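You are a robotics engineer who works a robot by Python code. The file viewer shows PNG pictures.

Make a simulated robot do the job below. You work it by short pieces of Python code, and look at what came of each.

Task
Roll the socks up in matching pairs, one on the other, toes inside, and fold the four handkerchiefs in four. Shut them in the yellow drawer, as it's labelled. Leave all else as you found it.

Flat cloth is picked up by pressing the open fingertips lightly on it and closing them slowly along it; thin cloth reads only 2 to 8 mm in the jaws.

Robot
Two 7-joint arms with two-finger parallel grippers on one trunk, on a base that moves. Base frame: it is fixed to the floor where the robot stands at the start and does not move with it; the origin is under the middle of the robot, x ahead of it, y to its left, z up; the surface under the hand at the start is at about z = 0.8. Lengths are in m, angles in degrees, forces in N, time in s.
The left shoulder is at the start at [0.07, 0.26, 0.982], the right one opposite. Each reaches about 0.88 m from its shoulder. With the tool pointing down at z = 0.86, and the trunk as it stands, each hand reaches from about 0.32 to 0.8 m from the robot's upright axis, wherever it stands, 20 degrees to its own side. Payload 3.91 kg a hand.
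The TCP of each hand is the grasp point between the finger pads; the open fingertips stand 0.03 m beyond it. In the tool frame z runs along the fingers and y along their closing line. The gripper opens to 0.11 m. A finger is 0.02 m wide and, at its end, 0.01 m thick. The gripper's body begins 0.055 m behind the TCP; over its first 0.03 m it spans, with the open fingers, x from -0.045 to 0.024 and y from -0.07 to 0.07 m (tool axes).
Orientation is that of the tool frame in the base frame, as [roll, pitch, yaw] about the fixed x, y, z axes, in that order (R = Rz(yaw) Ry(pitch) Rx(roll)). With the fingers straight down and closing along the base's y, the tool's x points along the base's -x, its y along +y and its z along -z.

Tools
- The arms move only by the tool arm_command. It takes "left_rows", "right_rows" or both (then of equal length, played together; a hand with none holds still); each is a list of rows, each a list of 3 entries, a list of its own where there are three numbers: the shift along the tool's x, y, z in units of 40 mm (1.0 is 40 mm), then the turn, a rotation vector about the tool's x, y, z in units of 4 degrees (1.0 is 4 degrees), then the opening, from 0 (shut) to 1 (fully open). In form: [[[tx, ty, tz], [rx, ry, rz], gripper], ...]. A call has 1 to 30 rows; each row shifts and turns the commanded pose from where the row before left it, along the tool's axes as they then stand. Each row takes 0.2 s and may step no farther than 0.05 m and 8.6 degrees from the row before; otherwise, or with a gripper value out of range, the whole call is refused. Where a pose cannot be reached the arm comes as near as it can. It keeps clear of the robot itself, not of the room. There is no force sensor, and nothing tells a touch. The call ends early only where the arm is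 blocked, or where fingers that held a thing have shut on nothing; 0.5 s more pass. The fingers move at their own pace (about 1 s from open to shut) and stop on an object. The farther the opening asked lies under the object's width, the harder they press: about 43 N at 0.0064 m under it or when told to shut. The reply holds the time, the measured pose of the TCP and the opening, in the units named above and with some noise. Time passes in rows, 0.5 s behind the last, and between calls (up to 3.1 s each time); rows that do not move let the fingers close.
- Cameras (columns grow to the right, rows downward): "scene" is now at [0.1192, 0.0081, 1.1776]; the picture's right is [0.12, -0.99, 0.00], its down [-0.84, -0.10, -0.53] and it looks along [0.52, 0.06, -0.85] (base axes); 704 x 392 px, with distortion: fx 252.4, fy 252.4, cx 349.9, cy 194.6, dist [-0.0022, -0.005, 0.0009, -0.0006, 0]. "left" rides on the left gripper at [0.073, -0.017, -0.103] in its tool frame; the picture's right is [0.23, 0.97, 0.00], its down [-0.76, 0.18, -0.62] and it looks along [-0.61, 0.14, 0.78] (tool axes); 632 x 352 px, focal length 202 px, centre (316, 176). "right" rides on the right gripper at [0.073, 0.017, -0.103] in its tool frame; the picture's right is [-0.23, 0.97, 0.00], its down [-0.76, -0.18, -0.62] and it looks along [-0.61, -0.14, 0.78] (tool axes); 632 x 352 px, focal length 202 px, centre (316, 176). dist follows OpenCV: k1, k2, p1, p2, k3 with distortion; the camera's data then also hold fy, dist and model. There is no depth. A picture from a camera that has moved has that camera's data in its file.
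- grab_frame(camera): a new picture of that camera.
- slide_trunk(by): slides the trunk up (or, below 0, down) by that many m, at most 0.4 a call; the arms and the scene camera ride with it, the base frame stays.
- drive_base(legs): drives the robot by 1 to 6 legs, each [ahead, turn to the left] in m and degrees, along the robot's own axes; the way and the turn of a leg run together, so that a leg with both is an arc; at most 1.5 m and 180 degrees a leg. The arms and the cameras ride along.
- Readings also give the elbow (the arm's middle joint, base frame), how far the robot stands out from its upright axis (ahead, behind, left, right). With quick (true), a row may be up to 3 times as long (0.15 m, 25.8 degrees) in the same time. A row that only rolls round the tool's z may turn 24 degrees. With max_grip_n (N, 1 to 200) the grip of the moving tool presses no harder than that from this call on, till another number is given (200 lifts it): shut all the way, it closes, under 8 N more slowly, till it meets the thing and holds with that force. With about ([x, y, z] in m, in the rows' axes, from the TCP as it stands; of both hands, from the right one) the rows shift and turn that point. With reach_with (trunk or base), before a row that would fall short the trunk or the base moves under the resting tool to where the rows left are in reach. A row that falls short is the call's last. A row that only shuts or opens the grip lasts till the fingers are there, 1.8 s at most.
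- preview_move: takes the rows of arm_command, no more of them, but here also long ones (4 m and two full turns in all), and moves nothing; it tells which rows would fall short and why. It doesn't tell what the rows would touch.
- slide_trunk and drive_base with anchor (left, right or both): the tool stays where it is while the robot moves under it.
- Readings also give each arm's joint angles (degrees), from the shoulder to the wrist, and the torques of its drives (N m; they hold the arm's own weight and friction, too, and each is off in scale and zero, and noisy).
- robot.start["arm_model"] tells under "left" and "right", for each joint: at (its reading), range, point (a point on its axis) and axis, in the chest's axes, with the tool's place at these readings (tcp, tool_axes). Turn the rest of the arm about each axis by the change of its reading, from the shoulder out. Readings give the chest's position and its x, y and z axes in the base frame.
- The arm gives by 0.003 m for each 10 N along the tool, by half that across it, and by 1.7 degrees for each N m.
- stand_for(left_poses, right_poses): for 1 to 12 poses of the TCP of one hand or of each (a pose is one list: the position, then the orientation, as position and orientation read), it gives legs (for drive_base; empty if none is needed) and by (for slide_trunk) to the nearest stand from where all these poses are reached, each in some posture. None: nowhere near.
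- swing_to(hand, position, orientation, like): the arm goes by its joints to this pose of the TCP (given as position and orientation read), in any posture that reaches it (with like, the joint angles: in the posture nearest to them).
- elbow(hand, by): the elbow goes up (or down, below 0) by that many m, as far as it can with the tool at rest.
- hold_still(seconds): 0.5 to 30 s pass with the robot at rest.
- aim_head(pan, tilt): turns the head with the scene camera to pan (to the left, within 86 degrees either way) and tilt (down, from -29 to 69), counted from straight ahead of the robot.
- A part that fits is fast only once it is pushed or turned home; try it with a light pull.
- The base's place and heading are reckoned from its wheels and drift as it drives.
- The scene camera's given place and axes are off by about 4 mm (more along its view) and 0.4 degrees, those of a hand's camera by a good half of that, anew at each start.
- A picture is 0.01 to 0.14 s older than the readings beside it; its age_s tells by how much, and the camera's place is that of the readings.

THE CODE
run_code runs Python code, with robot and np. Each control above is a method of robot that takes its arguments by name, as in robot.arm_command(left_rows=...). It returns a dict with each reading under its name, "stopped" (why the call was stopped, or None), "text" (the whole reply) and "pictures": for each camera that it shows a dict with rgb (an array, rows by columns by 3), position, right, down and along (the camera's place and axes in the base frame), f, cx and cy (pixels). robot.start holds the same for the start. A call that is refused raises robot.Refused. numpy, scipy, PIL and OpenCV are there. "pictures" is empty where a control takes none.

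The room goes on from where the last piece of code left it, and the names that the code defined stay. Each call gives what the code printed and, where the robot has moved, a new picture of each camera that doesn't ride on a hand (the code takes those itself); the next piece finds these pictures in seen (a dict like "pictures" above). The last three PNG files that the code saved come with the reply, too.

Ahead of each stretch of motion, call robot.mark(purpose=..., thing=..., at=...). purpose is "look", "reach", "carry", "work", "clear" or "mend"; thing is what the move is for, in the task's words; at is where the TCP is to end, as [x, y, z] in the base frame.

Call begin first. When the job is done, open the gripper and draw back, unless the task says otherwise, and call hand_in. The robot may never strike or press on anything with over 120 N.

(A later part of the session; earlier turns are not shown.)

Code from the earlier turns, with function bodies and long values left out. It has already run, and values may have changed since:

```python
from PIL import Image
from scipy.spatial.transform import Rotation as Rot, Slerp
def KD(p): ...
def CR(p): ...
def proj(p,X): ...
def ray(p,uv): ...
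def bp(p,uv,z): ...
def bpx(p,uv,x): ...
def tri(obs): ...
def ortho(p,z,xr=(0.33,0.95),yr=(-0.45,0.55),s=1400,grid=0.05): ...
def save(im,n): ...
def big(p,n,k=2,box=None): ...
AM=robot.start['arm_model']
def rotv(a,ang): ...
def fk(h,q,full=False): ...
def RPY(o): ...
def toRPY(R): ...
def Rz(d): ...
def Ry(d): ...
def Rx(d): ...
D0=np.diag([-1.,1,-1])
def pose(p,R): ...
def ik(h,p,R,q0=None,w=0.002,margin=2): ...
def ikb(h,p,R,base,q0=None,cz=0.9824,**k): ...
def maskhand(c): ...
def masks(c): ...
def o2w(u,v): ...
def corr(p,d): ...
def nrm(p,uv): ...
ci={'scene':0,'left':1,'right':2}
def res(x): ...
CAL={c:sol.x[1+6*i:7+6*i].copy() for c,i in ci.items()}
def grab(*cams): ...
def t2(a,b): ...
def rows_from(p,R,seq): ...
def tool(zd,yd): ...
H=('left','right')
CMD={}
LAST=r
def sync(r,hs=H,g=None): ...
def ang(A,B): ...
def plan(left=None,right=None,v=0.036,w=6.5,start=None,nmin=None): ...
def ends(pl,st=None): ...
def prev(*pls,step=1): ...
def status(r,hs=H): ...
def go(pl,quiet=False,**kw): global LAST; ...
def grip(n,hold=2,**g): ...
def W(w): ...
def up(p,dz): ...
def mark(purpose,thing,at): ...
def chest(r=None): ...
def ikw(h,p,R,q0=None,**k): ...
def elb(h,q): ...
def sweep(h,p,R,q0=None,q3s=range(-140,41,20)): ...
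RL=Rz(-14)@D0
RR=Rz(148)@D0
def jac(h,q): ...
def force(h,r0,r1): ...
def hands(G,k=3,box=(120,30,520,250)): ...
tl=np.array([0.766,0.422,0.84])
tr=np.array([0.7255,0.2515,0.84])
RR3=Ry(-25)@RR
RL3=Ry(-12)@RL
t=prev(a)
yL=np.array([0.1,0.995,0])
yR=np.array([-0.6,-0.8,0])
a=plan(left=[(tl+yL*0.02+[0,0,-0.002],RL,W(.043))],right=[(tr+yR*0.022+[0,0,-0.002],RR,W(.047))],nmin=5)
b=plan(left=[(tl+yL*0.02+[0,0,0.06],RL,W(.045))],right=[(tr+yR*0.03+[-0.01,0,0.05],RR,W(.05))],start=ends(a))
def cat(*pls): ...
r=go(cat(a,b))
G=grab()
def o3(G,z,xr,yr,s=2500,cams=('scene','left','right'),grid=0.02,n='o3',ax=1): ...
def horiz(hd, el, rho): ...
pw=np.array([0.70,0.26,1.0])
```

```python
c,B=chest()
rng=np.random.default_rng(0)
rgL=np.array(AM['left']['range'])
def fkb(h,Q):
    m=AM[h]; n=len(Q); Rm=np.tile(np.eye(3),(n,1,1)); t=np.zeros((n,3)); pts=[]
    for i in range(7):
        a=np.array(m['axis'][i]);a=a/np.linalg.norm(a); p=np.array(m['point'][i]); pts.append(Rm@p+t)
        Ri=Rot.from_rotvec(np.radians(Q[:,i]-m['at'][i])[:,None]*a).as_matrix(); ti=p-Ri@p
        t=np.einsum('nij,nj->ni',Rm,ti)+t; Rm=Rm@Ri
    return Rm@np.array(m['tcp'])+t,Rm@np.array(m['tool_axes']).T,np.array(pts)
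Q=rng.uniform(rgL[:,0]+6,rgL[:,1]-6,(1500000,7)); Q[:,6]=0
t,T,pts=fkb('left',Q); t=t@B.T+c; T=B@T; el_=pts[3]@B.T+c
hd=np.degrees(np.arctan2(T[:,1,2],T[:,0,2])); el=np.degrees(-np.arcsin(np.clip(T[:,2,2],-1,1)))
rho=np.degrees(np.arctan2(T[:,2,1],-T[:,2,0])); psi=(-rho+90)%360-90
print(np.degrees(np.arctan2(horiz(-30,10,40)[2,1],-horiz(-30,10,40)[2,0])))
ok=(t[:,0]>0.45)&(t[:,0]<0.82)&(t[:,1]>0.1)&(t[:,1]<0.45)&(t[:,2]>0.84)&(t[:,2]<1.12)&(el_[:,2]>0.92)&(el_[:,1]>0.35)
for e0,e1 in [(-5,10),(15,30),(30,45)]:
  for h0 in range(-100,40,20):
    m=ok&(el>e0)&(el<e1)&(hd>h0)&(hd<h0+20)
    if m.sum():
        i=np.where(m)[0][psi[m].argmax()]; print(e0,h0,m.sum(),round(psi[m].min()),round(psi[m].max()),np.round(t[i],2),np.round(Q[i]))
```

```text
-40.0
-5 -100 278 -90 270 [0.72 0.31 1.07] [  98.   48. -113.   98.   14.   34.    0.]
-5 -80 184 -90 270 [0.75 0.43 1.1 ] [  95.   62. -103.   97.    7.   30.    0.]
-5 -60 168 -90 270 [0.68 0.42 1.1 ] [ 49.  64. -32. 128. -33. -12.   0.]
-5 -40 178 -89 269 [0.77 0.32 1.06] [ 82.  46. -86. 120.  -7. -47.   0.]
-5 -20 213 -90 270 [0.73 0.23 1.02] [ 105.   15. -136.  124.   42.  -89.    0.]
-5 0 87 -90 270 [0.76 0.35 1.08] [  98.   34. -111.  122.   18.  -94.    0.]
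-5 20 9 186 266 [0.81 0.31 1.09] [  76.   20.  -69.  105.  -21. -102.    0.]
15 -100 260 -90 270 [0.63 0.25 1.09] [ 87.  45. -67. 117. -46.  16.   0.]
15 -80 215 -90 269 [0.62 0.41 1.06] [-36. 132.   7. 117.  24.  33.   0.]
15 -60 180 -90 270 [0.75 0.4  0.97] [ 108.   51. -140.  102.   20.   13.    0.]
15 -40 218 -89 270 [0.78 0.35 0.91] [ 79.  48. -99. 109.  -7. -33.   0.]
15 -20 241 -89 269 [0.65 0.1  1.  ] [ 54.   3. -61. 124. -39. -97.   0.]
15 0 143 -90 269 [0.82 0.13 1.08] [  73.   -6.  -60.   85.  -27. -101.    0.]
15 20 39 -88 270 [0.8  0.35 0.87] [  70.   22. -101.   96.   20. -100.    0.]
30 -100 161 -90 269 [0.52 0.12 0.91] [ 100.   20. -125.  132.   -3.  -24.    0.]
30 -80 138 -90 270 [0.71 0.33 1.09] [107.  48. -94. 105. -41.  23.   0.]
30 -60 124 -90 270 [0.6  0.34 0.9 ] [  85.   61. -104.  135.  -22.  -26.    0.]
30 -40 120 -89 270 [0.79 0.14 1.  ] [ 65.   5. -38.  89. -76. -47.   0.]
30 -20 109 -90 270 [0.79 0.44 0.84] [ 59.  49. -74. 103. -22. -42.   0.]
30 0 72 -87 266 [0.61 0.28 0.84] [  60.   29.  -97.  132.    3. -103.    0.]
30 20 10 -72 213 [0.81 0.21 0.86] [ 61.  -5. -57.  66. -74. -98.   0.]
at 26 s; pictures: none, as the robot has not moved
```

```python
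psi=(rho+90)%360-90
for e0,e1 in [(-5,10),(15,30),(30,45)]:
  for h0 in range(-100,40,20):
    m=ok&(el>e0)&(el<e1)&(hd>h0)&(hd<h0+20)
    if m.sum():
        i=np.where(m)[0][psi[m].argmax()]; j=np.where(m)[0][psi[m].argmin()]; print(e0,h0,round(psi[m].min()),np.round(t[j],2),np.round(Q[j]),round(psi[m].max()),np.round(t[i],2),np.round(Q[i]))
```

```text
-5 -100 -4 [0.71 0.43 0.88] [ 70.  35. -84.  41. -77.  85.   0.] 205 [0.81 0.14 0.92] [ 76. -15.  86.  12.  51. -95.   0.]
-5 -80 24 [0.81 0.13 0.95] [ 55.   5. -29.  54. -59.  18.   0.] 126 [0.77 0.44 0.87] [  70.   34. -127.   36.   73.   61.    0.]
-5 -60 22 [0.49 0.24 0.85] [  49.   43. -129.  134.   60.   -9.    0.] 106 [0.75 0.17 1.07] [ 114.   23. -133.  112.   23.  -33.    0.]
-5 -40 7 [0.65 0.16 0.99] [  56.   18. -101.  128.   76.  -48.    0.] 207 [0.64 0.17 1.04] [ 120.   -5. -135.  136.  -63.  -99.    0.]
-5 -20 0 [0.81 0.25 1.08] [ 59.  12. -69. 106.  67. -67.   0.] 209 [0.7  0.33 1.11] [ 128.   16. -133.  137.  -73.  -82.    0.]
-5 0 7 [0.79 0.45 1.06] [ 47.  33. -55. 117.  58. -60.   0.] 184 [0.73 0.36 0.91] [  95.   20. -133.  118.  -55. -100.    0.]
-5 20 94 [0.81 0.31 1.09] [  76.   20.  -69.  105.  -21. -102.    0.] 174 [0.81 0.44 0.99] [  89.   29. -104.  102.  -70.  -95.    0.]
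15 -100 -73 [0.81 0.23 0.87] [  67.   -6.   74.   10.  -41. -100.    0.] 191 [0.81 0.42 0.85] [  72.    7.   60.   11.   64. -106.    0.]
15 -80 20 [0.8 0.1 0.9] [ 56.  -2. -20.  51. -73. -11.   0.] 118 [0.56 0.17 1.1 ] [ 76.  25. -40. 136. -74.  -9.   0.]
15 -60 19 [0.51 0.1  0.85] [  61.   13. -131.  134.   74.  -54.    0.] 157 [0.61 0.17 1.11] [120.  24. -97. 137. -51. -38.   0.]
15 -40 -23 [0.69 0.12 1.12] [ 54.  -7. -53. 122.  60. -94.   0.] 195 [0.67 0.17 0.98] [ 103.    4. -115.  128.  -78.  -78.    0.]
15 -20 -64 [0.8  0.38 1.11] [ 51.  -6. -12. 113.  69. -92.   0.] 206 [0.65 0.22 1.01] [ 134.   -5. -134.  136.  -51.  -52.    0.]
15 0 -23 [0.81 0.36 1.09] [ 56.  11. -42. 108.  66. -90.   0.] 233 [0.71 0.3  0.98] [ 122.   -7. -140.  126.  -75.  -49.    0.]
15 20 42 [0.82 0.3  0.89] [  71.   13. -110.   87.   74.  -91.    0.] 127 [0.79 0.3  0.86] [  65.   15.  -87.   90.  -29. -104.    0.]
30 -100 13 [0.81 0.43 0.98] [  96.   16. -130.   20.  -67.   95.    0.] 192 [0.81 0.27 0.91] [  79.   -9.   40.   13.   72. -108.    0.]
30 -80 31 [0.82 0.35 0.88] [ 71.  25. -52.  51. -76.   8.   0.] 130 [0.58 0.16 1.04] [ 99.  29. -82. 135. -55. -20.   0.]
30 -60 23 [0.5  0.1  0.86] [  64.    9. -125.  137.   68.  -78.    0.] 164 [0.55 0.11 0.9 ] [ 101.    2. -112.  135.  -54.  -57.    0.]
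30 -40 50 [0.53 0.11 0.88] [  63.    8. -107.  133.   40.  -99.    0.] 199 [0.61 0.17 1.09] [ 137.    4. -110.  137.  -61.  -33.    0.]
30 -20 -15 [0.77 0.33 1.03] [  53.   14.  -45.  115.   58. -106.    0.] 219 [0.6  0.21 1.1 ] [ 146.   -1. -111.  137.  -68.  -17.    0.]
30 0 5 [0.8  0.41 0.98] [  54.   23.  -52.  105.   56. -101.    0.] 226 [0.66 0.31 0.9 ] [ 119.   -5. -141.  129.  -64.  -43.    0.]
30 20 27 [0.82 0.36 0.89] [  57.   14.  -67.   86.   55. -103.    0.] 235 [0.7  0.34 1.04] [ 133.   -6. -133.  118.  -77.  -14.    0.]
at 26 s; pictures: none, as the robot has not moved
```

```python
def avg(c,n=6):
    ps=[robot.grab_frame(camera=c)['pictures'][c] for i in range(n)]
    p=corr(ps[0],CAL[c]); p['rgb']=np.mean([q['rgb'] for q in ps],0).round().astype(np.uint8); return p
def zoom(p,X,rad=50,k=7,gamma=1.0):
    u,v=proj(p,X)[0]; box=(int(u-rad),int(v-rad),int(u+rad),int(v+rad))
    im=np.array(Image.fromarray(p['rgb']).crop(box).resize((2*rad*k,2*rad*k),Image.BICUBIC)).astype(float)/255
    print('box',box,'k',k); return (im**gamma*255).astype(np.uint8)
G={c:avg(c) for c in ci}
X=[0.72,0.24,0.815]
save(np.hstack([zoom(G['right'],X,50,7,1.6),zoom(G['scene'],X,25,14,2)]),'z')
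```

```text
box (238, 62, 338, 162) k 7
box (324, 122, 374, 172) k 14
at 26 s; pictures: z.png
```

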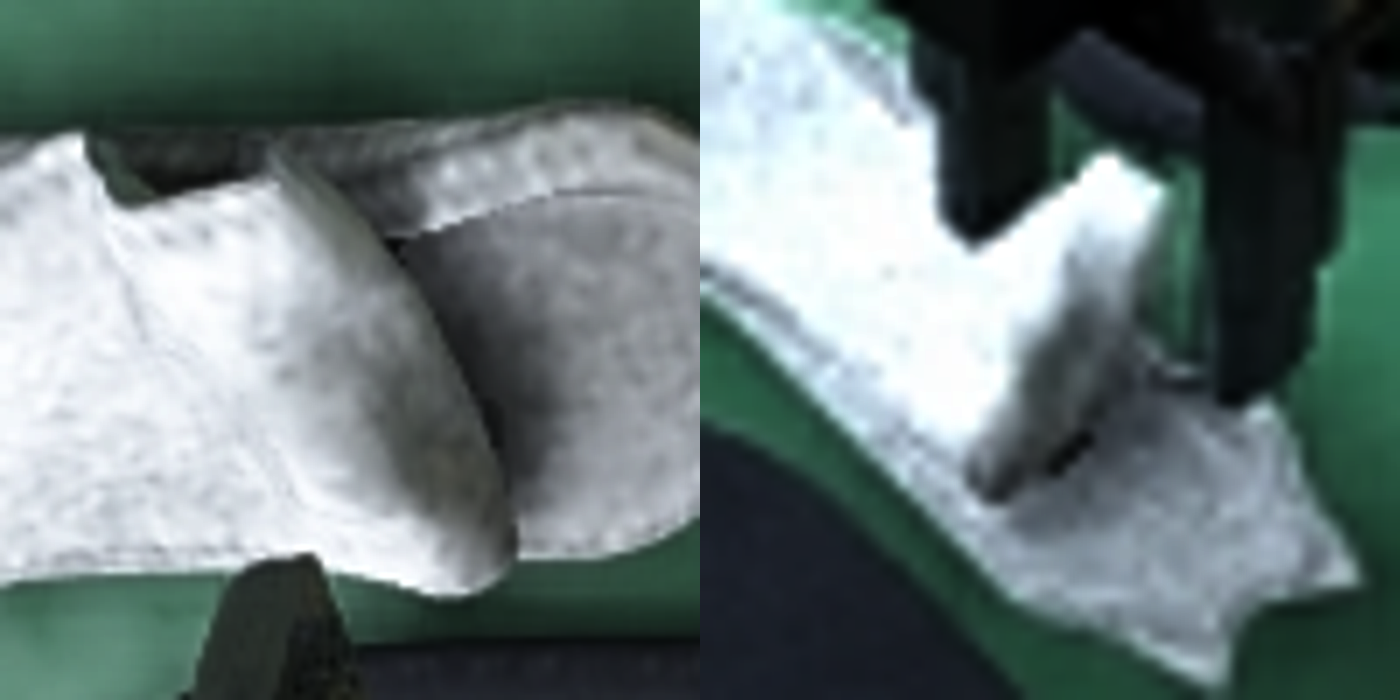

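```python
def lean(sh,th,flip=False):
    # closing line along heading sh (rolling direction); th>0: the hand leans forward, fingers point back
    s=np.array([np.cos(np.radians(sh)),np.sin(np.radians(sh)),0]); z=np.array([0,0,1.]); t=np.radians(th)
    return tool(-z*np.cos(t)-s*np.sin(t),(s*np.cos(t)-z*np.sin(t))*(-1 if flip else 1))
def leanrange(h,tip,sh,flip):
    out=[]
    q0=np.array([100,20,-120,90,-60,15,0.]); R=lean(sh,0,flip); best=None
    for q7 in (-120,0,120):
        q0[6]=q7; s_=ikw(h,tip-0.03*R[:,2],R,q0)
        if s_[1]<1e-3 and s_[2]<.3: best=s_[0];break
    if best is None: return None
    for sg in (-1,1):
        q=best; last=0
        for th in range(10,61,10):
            R=lean(sh,sg*th,flip); s_=ikw(h,tip-0.03*R[:,2],R,q)
            if s_[1]>1e-3 or s_[2]>.3: break
            q=s_[0]; last=sg*th
        out.append(last)
    return out,round(best[6])
for name,tip,sh in [('W2 foot',[0.72,0.24],51),('W2 leg',[0.78,0.40],100),('B1 foot',[0.585,0.235],51),('B1 leg',[0.655,0.40],100),('W1 foot',[0.47,0.22],51),('W1 leg',[0.53,0.40],100),('mid',[0.55,0.22],75),('mid',[0.55,0.22],90)]:
    tip=np.array(tip+[0.815])
    print(name,[(h,f,leanrange(h,tip,sh,f)) for h in H for f in (False,True)])
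```

```text
W2 foot [('left', False, ([-40, 60], 115)), ('left', True, ([-40, 60], -62)), ('right', False, ([-60, 0], -151)), ('right', True, ([-60, 0], 13))]
W2 leg [('left', False, ([-20, 60], 136)), ('left', True, ([-20, 60], -41)), ('right', False, None), ('right', True, None)]
B1 foot [('left', False, ([-20, 60], 147)), ('left', True, ([-30, 60], -32)), ('right', False, ([-50, 10], -127)), ('right', True, ([-60, 10], 48))]
B1 leg [('left', False, ([-10, 60], 166)), ('left', True, ([-40, 60], -13)), ('right', False, None), ('right', True, None)]
W1 foot [('left', False, None), ('left', True, ([-20, 60], -5)), ('right', False, ([-40, 10], -102)), ('right', True, ([-40, 10], 76))]
W1 leg [('left', False, ([-50, 0], -170)), ('left', True, ([-50, 60], 10)), ('right', False, None), ('right', True, None)]
mid [('left', False, None), ('left', True, ([-30, 60], 0)), ('right', False, ([-40, 10], -141)), ('right', True, ([-60, 10], 34))]
mid [('left', False, ([-30, 10], -163)), ('left', True, ([-30, 60], 15)), ('right', False, ([-40, 10], -155)), ('right', True, ([-60, 10], 19))]
at 26 s; pictures: none, as the robot has not moved
```

```python
def sv(sh): return np.array([np.cos(np.radians(sh)),np.sin(np.radians(sh)),0])
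def TP(tip,sh,th,w,ref='c',flip=False):
    """pose from a fingertip point: ref c = middle, A = rear pad edge, B = front pad edge"""
    R=lean(sh,th,flip); y=R[:,1]*(-1 if flip else 1)
    c=np.array(tip,float)+{'c':0,'A':.5,'B':-.5}[ref]*w*y
    return (c-0.03*R[:,2],R,W(w))
Bt=np.array([0.722,0.254,0.816])
park=(np.array([0.62,-0.04,0.93]),Rz(115)@D0,W(.05))
a=plan(left=[TP([0.74,0.33,0.875],68,0,.045),TP(up(Bt,0.035),62,-5,.045,'B'),TP(Bt,62,-5,.045,'B')],
       right=[(np.array([0.655,0.07,0.92]),Rz(128)@D0,W(.05)),(np.array([0.625,-0.025,0.93]),Rz(117)@D0,W(.05)),park])
b=plan(left=[TP(Bt,62,-5,0,'B'),TP(up(Bt,.04),62,30,0),TP(up(Bt,.02),55,55,0)],start=ends(a))
t=prev(a,b)
if 'every row' in t:
    mark('mend','white sock toe',a['left'][-1][0])
    r0=LAST; r=go(a); print(force('left',r0,r))
    G=grab(); X=[0.72,0.24,0.815]
    def z3(G,X,gam=1.4,n='z'):
        save(np.hstack([zoom(G['left'],X,90,3,gam),zoom(G['scene'],X,45,6,gam),zoom(G['right'],X,54,5,gam)]),n)
    z3(G,X)
```

```text
24 rows: every row is in reach
t 28.6 10 rows
left [0.711  0.2325 0.8432] err mm [ 0.8  0.6 -0.7] deg 0.1 w 0.0429 q [ 101.   -0. -118.   77.  -69.   14.  136.] tq [26.79, 4.17, 8.82, -4.08, -0.27, -0.08, 0.17] el [0.573, 0.396, 1.192]
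right [ 0.6197 -0.0404  0.9294] err mm [-0.3 -0.4 -0.6] deg 0.4 w 0.0498 q [ 114.   30. -113.  118.  -71.   14.   64.] tq [18.36, -2.09, 6.67, -2.34, -0.04, 0.06, -0.03] el [0.55, -0.26, 1.261]
[ 1.0717 -2.8536 -0.0388]
box (235, 59, 415, 239) k 3
box (304, 101, 394, 191) k 6
box (178, 187, 286, 295) k 5
at 29 s; pictures: scene, z.png
```

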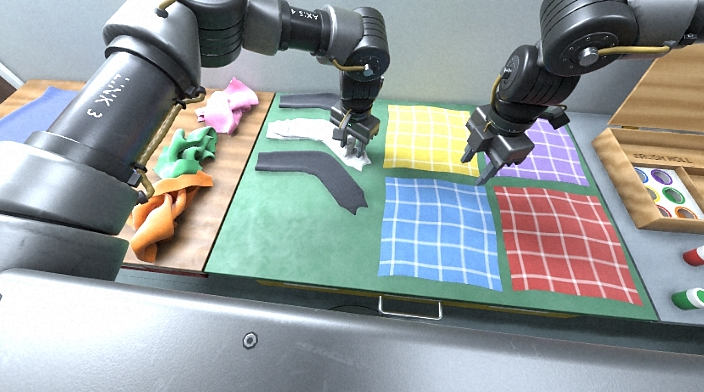

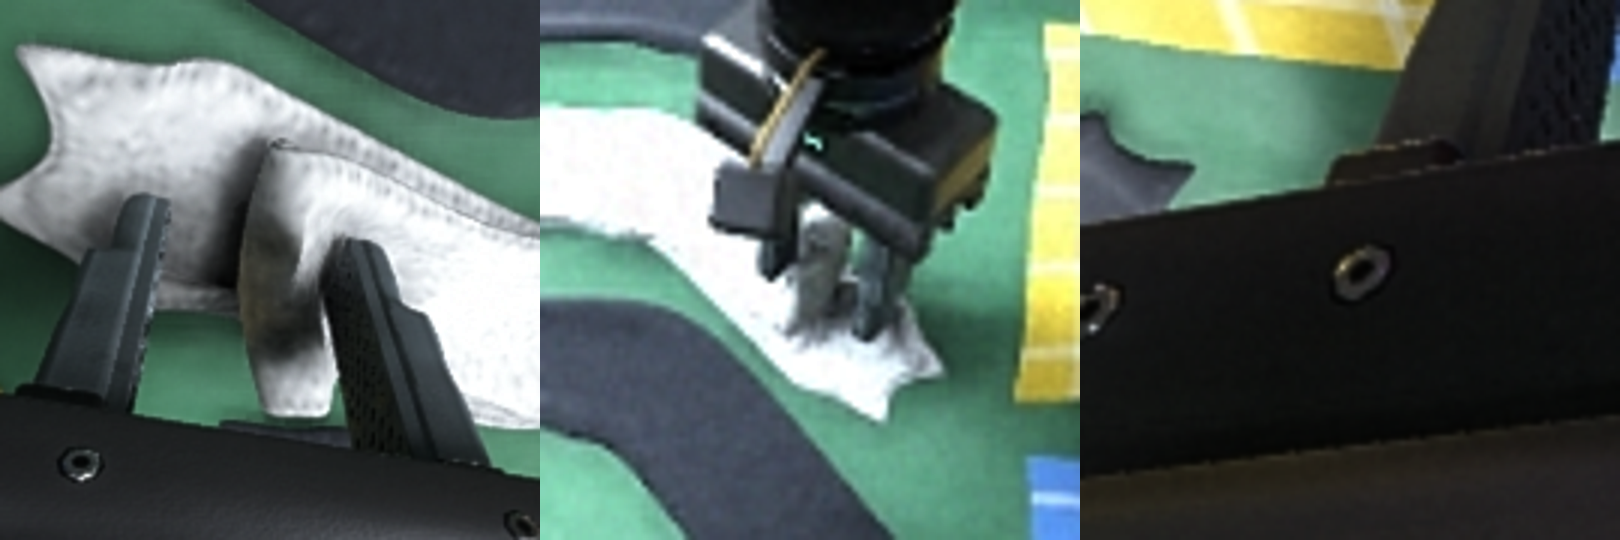

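```python
def lin(h,ks,n):
    """equal steps through key poses, n rows for each leg"""
    out=[];pr=CMD[h]
    for k,m in zip(ks,n):
        sl=Slerp([0,1],Rot.from_matrix([pr[1],k[1]]))
        for i in range(1,m+1):
            f=i/m; out.append((pr[0]+(k[0]-pr[0])*f,sl(f).as_matrix(),pr[2]+(k[2]-pr[2])*f))
        pr=k
    return {h:out}
k=TP(Bt,62,-5,0,'B')
a=lin('left',[k,k],[6,2])
b=plan(left=[TP(up(Bt,.03),60,20,0),TP(up(Bt,.035),55,50,0)],start=ends(a))
r=go(cat(a,b))
G=grab(); 
def z2(G,X,gam=1.4,n='z',c='left'):
    save(np.hstack([zoom(G[c],X,100,4,gam),zoom(G['scene'],X,50,8,gam)]),n)
z2(G,CMD['left'][0]+0.03*CMD['left'][1][:,2])
```

```text
t 32.7 18 rows
left [0.7365 0.2739 0.8705] err mm [1.3 1.1 0.2] deg 0.2 w 0.0053 q [  92.    7. -127.   42.  -55.   78.  102.] tq [29.42, 1.87, 5.8, -4.91, 0.03, 1.32, 0.14] el [0.576, 0.446, 1.131]
box (216, 41, 416, 241) k 4
box (294, 86, 394, 186) k 8
at 33 s; pictures: scene, z.png
```

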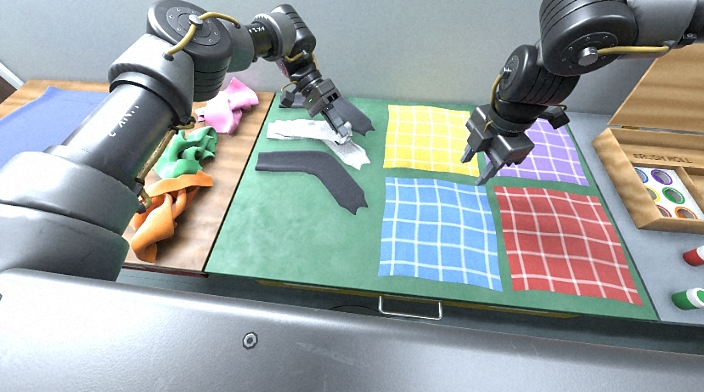

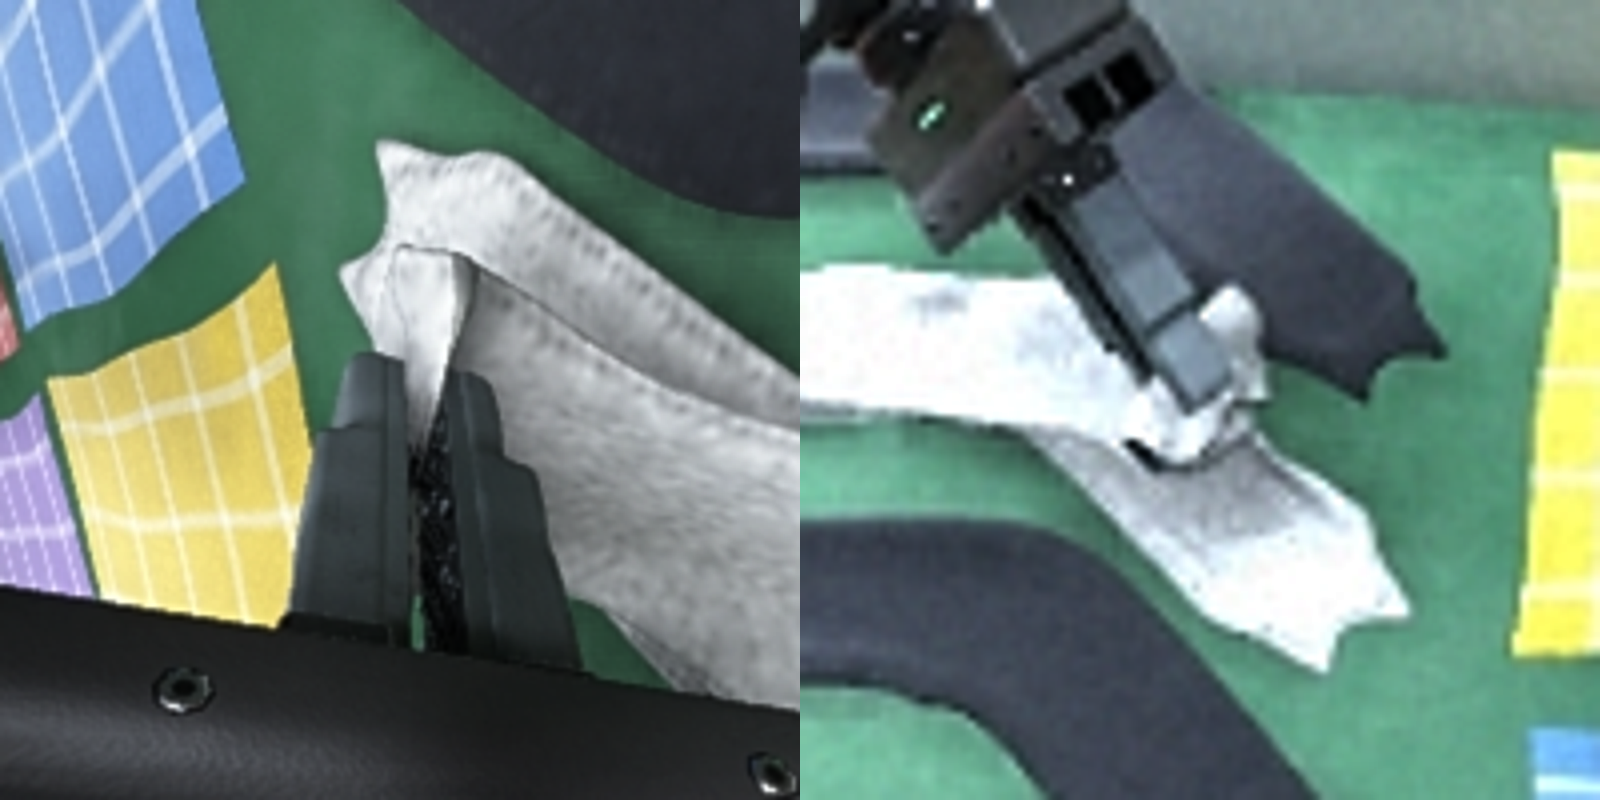

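```python
G={c:avg(c,8) for c in ('left','scene')}
X=CMD['left'][0]+0.03*CMD['left'][1][:,2]
save(np.hstack([zoom(G['left'],X,50,8,2.2),zoom(G['scene'],X,20,20,2.5)]),'z')
```

```text
box (266, 91, 366, 191) k 8
box (324, 116, 364, 156) k 20
at 33 s; pictures: z.png
```

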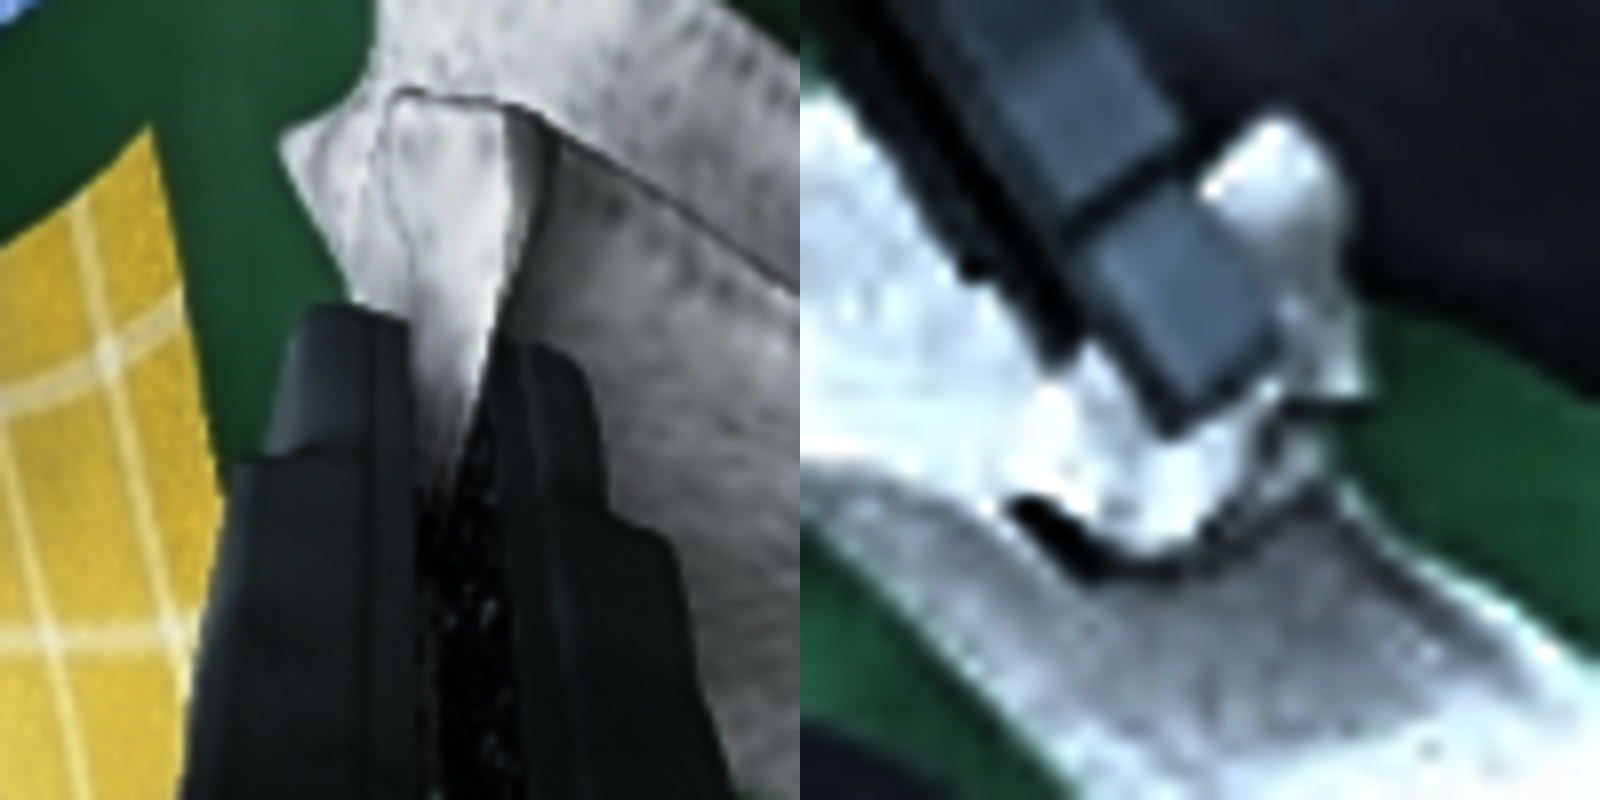

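```python
a=lin('left',[TP(Bt+[-0.003,-0.002,.02],55,45,0.004,'B'),TP(Bt+[-0.003,-0.002,.016],55,45,0.06,'B')],[3,5])
r=go(a)
G=grab('left','scene'); z2(G,Bt,1.8)
```

```text
t 34.6 8 rows
left [0.7206 0.2519 0.8735] err mm [ 1.6 -0.1 -0.9] deg 0.1 w 0.0597 q [  93.   10. -115.   52.  -62.   62.  104.] tq [29.12, 2.71, 7.79, -4.31, -0.05, 1.04, 0.15] el [0.574, 0.463, 1.141]
box (267, 47, 467, 247) k 4
box (294, 95, 394, 195) k 8
at 35 s; pictures: scene, z.png
```

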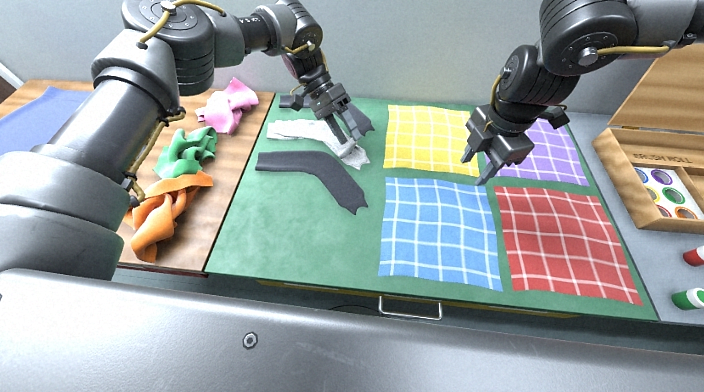

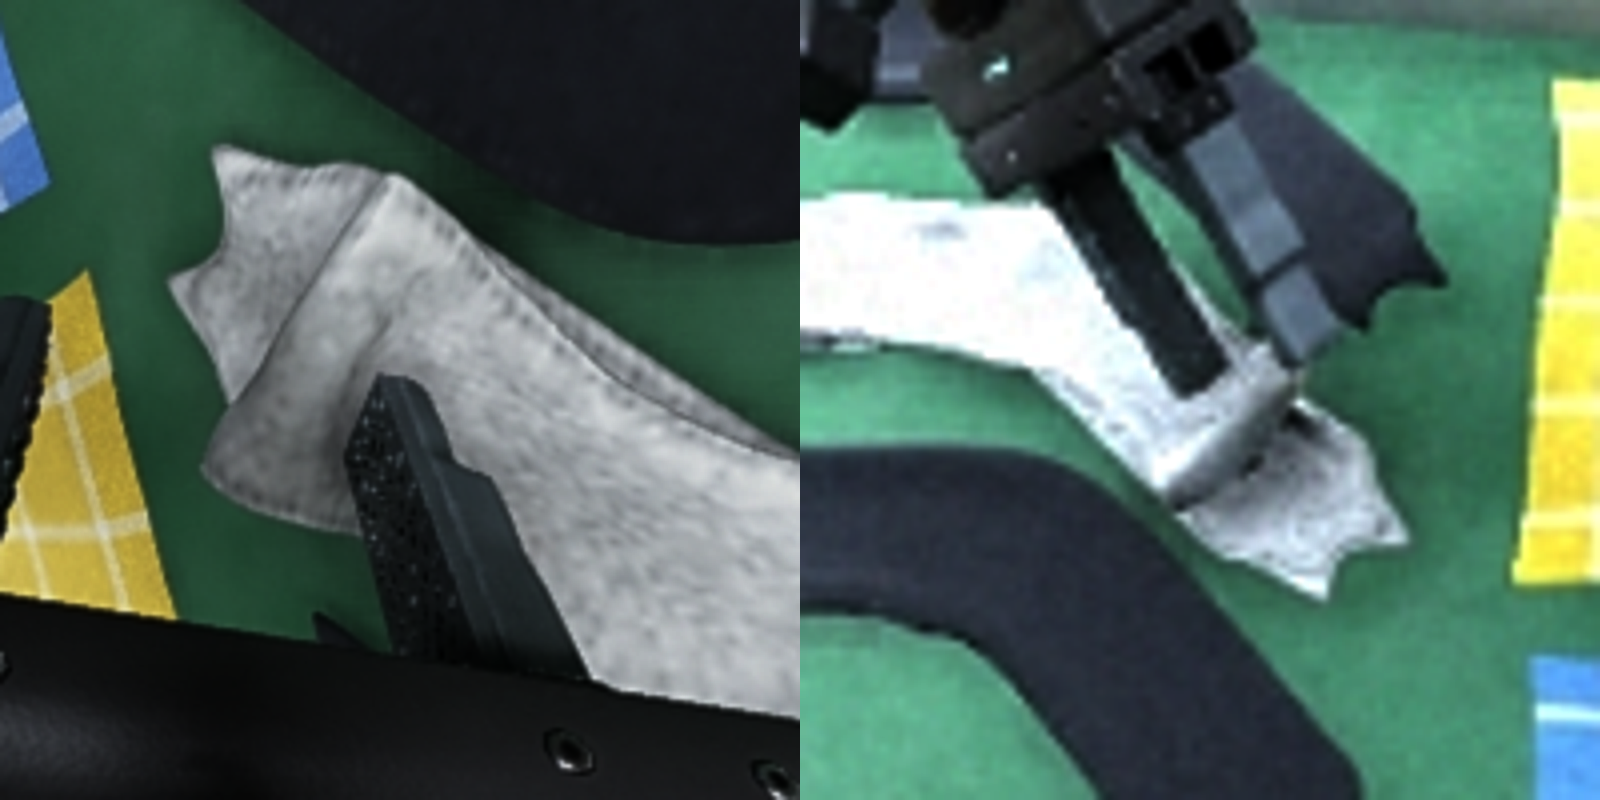

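```python
G={c:avg(c,6) for c in ('left','scene')}
o3(G,0.812,(0.63,0.83),(0.15,0.35),s=3800,cams=('scene','left'))
save(np.hstack([zoom(G['left'],[0.71,0.23,0.815],60,7,2.0),zoom(G['scene'],[0.71,0.23,0.815],21,20,2.5)]),'z')
```

```text
box (282, 76, 402, 196) k 7
box (331, 129, 373, 171) k 20
at 35 s; pictures: o3.png, z.png
```

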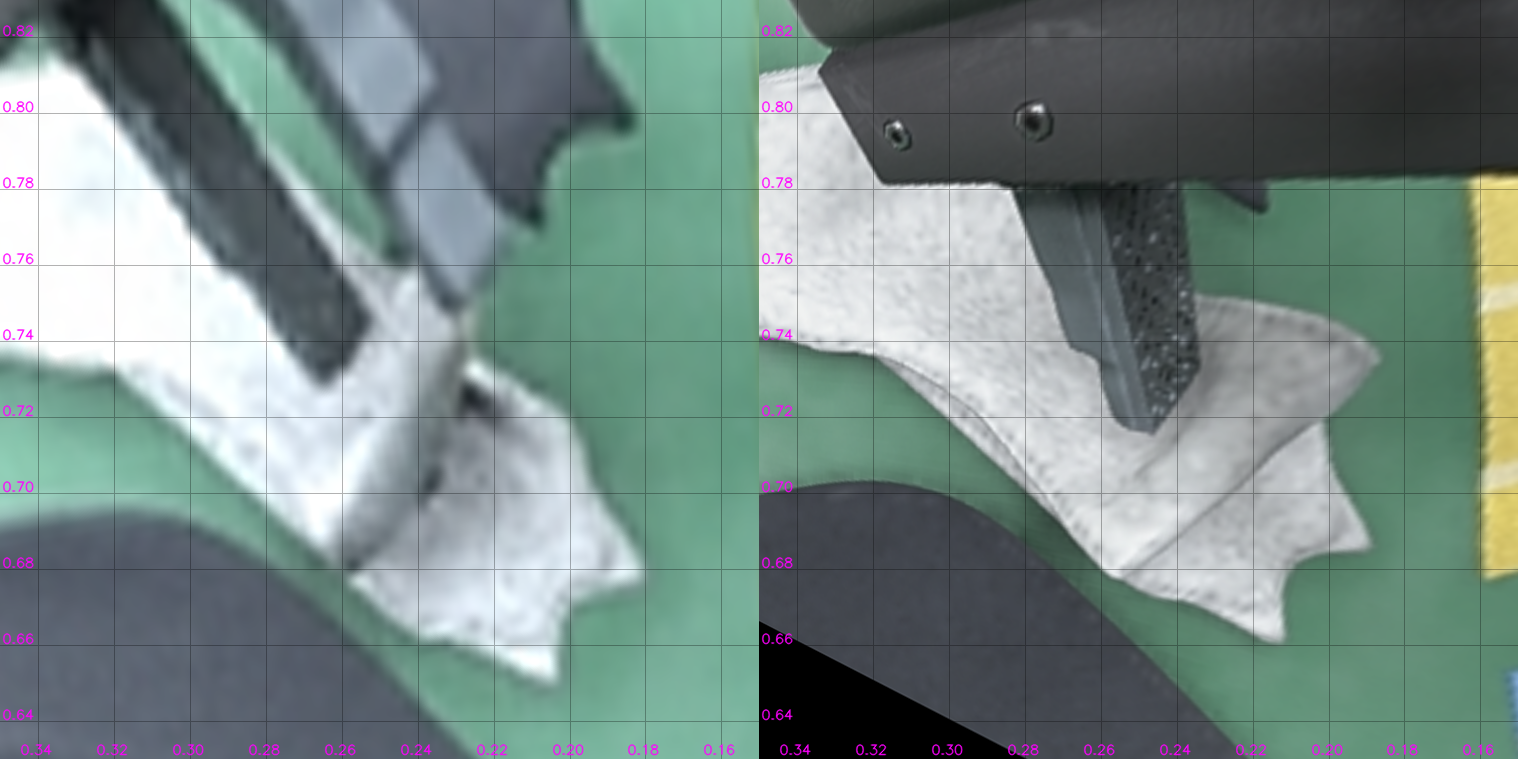

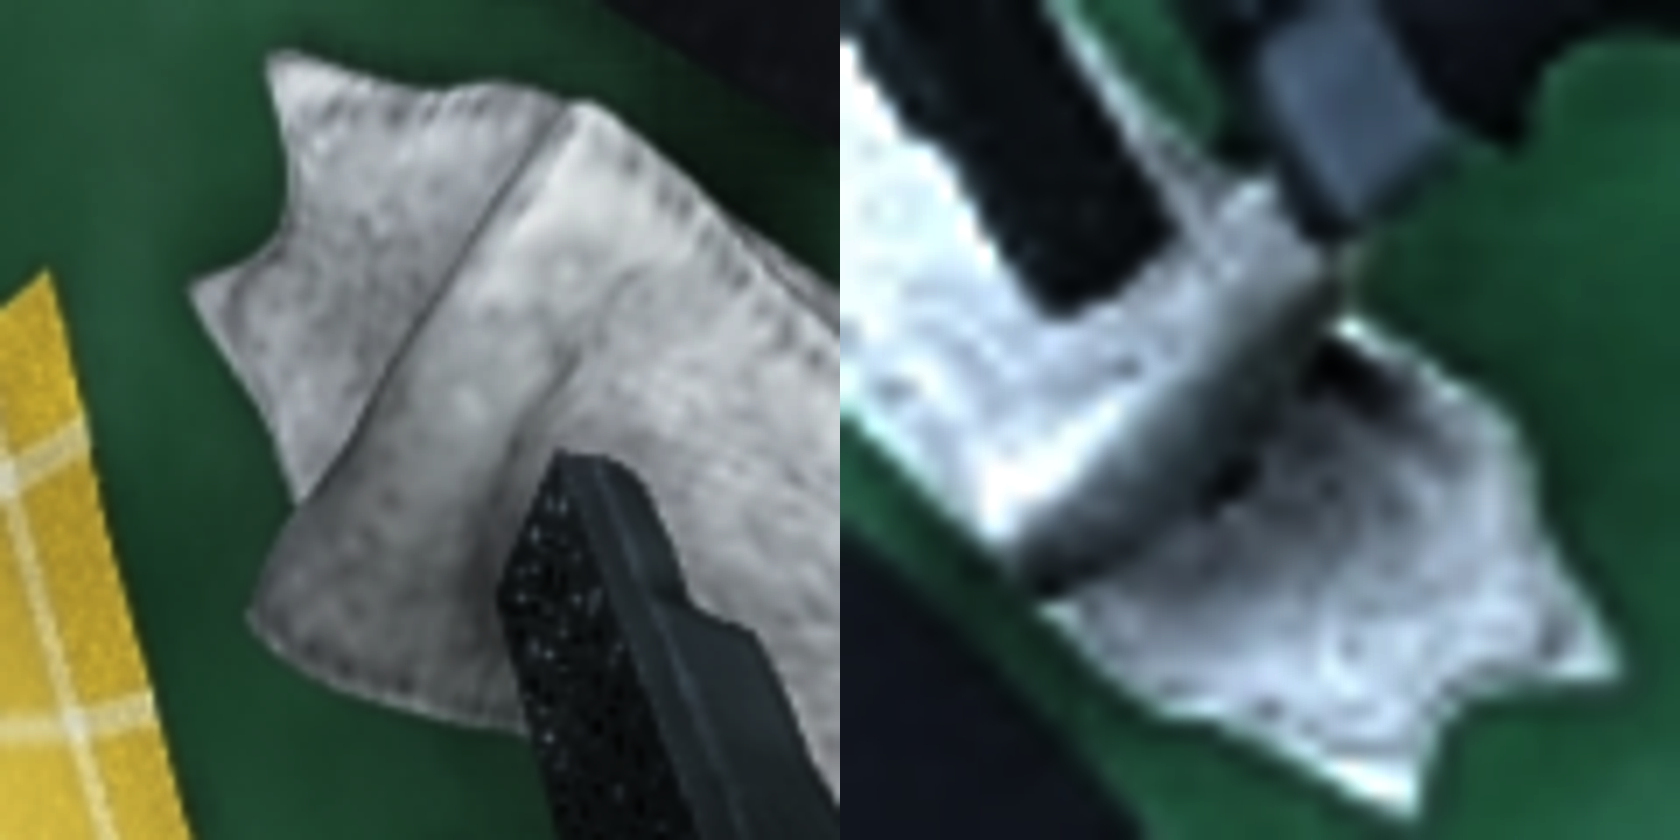

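```python
O=np.array([0.675,0.191,0]); SH=52
def FP(s_,z,l=0): return O+sv(50)*s_+sv(140)*l+[0,0,z]
a=plan(left=[TP(FP(0.098,0.85),SH,10,.028),TP(FP(0.10,0.822),SH,0,.028)])
b=plan(left=[TP(FP(0.10,0.8075),SH,0,.028)],start=ends(a),nmin=4)
mark('mend','white sock toe',b['left'][-1][0])
r0=go(a); r=go(b); print(force('left',r0,r))
G=grab('left','scene'); z2(G,FP(0.08,0.815),1.8)
```

```text
t 36.8 9 rows
left [0.7405 0.2679 0.8517] err mm [ 1.2  0.3 -0.3] deg 0.1 w 0.0277 q [ 102.    4. -120.   71.  -65.   20.  118.] tq [27.53, 2.91, 7.67, -4.58, -0.23, 0.14, 0.18] el [0.573, 0.424, 1.195]
t 38.0 4 rows
left [0.7403 0.2684 0.8363] err mm [ 1.   0.8 -1.2] deg 0.2 w 0.0277 q [ 100.    4. -122.   71.  -63.   20.  118.] tq [27.15, 3.56, 7.93, -4.58, -0.15, -0.03, 0.09] el [0.574, 0.422, 1.187]
[-0.4699 -0.284   0.6363]
box (187, 40, 387, 240) k 4
box (295, 94, 395, 194) k 8
at 38 s; pictures: scene, z.png
```

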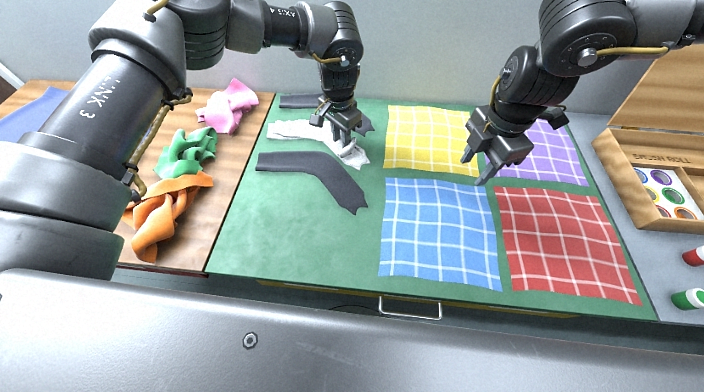

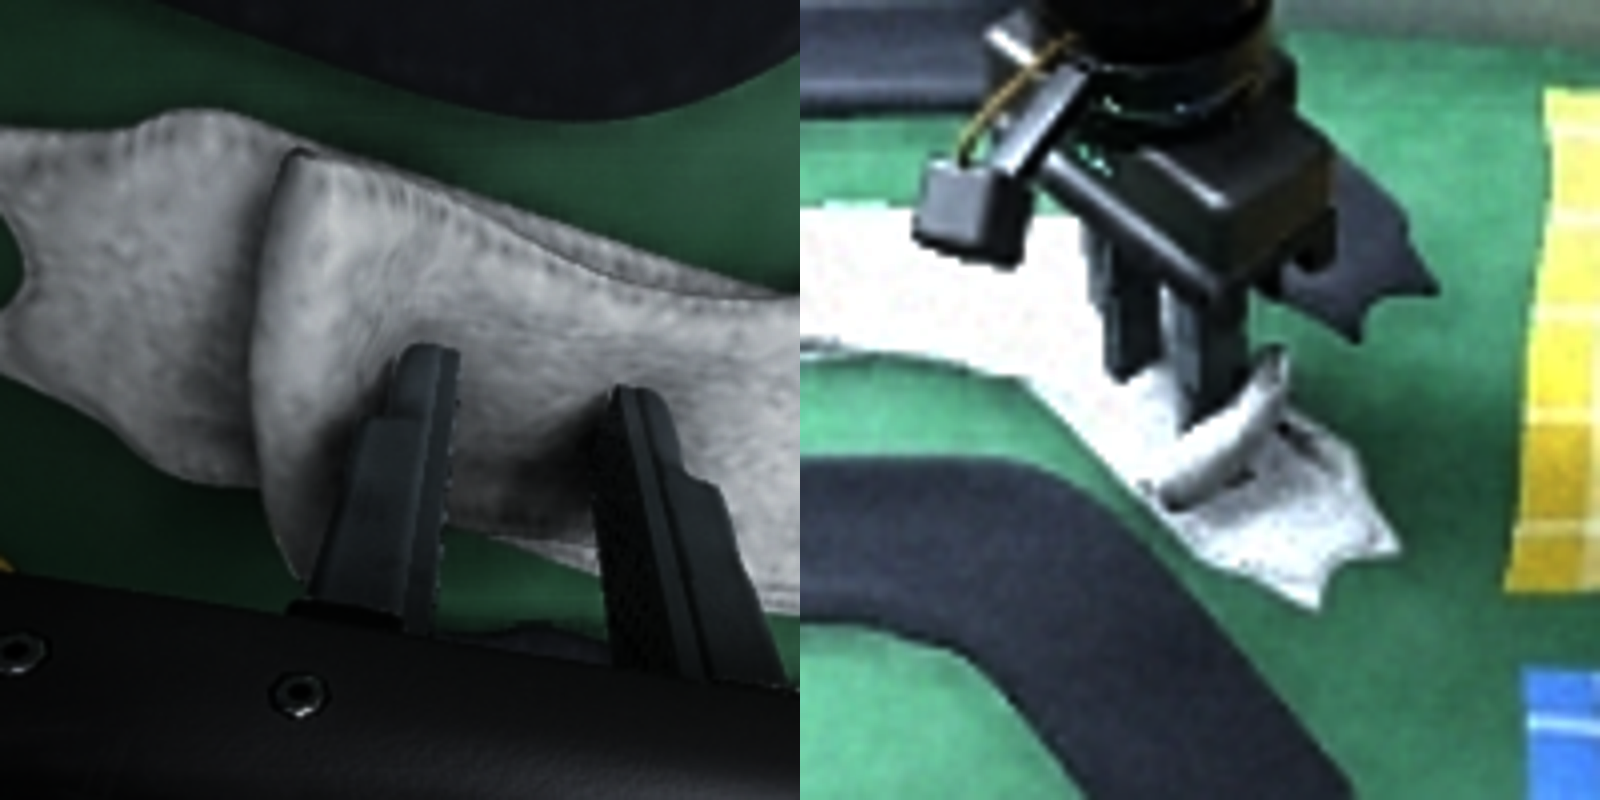

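```python
a=grip(6,2,left=0)
b=plan(left=[TP(FP(0.107,0.845),SH,0,0),TP(FP(0.12,0.885),SH,0,0)],start=ends(a),v=0.02)
r=go(cat(a,b),max_grip_n=15)
G=grab('left','scene'); z2(G,FP(0.10,0.85),1.6)
```

```text
t 48.3 14 rows
left [0.7533 0.2834 0.9142] err mm [ 1.2  0.5 -0.8] deg 0.1 w 0.0023 q [ 108.    5. -120.   69.  -69.   26.  114.] tq [27.48, 2.92, 7.76, -4.6, -0.21, 0.11, 0.15] el [0.564, 0.429, 1.234]
box (193, 16, 393, 216) k 4
box (290, 81, 390, 181) k 8
at 48 s; pictures: scene, z.png
```

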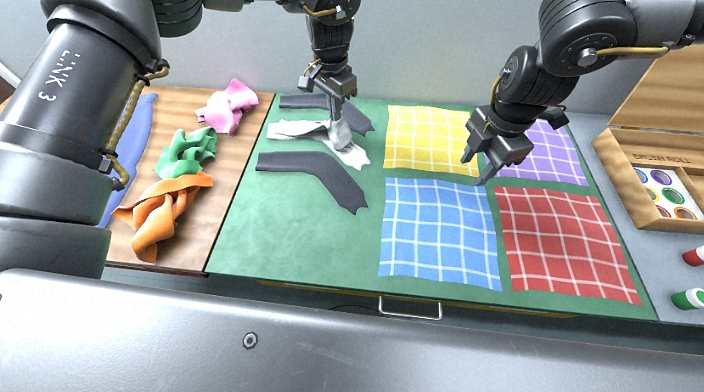

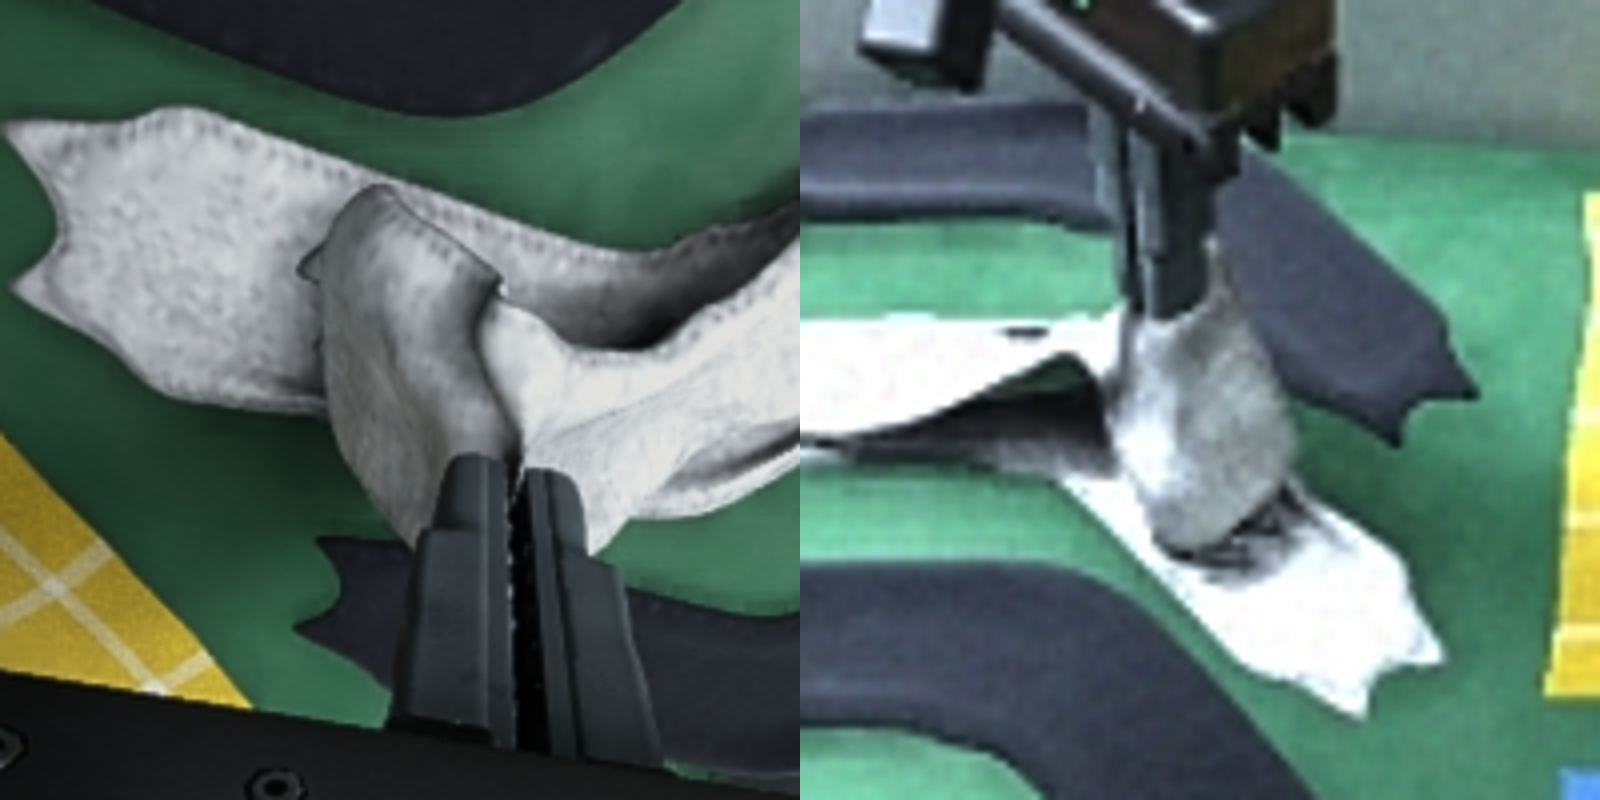

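```python
X,e=tri([(G['left'],(268,83)),(G['scene'],(342,152.5))]); print(X,e,(X-O)@sv(50),(X-O)@sv(140))
a=plan(left=[TP(FP(0.145,0.868,0.003),SH,5,0),TP(FP(0.165,0.838,0.003),SH,10,0)],v=0.012)
r=go(a)
G=grab('left','scene'); z2(G,FP(0.11,0.82),1.6)
```

```text
[0.7099 0.2547 0.8066] [6.383459005317325, 2.1750765356757764] 0.0712179373294293 0.014259385277666122
t 50.4 8 rows
left [0.783  0.3234 0.8667] err mm [ 1.  -0.  -0.8] deg 0.1 w 0.0023 q [ 100.    5. -127.   51.  -65.   40.  100.] tq [30.12, 3.34, 6.62, -5.18, -0.21, 0.24, 0.16] el [0.574, 0.43, 1.184]
box (154, 13, 354, 213) k 4
box (288, 87, 388, 187) k 8
at 50 s; pictures: scene, z.png
```

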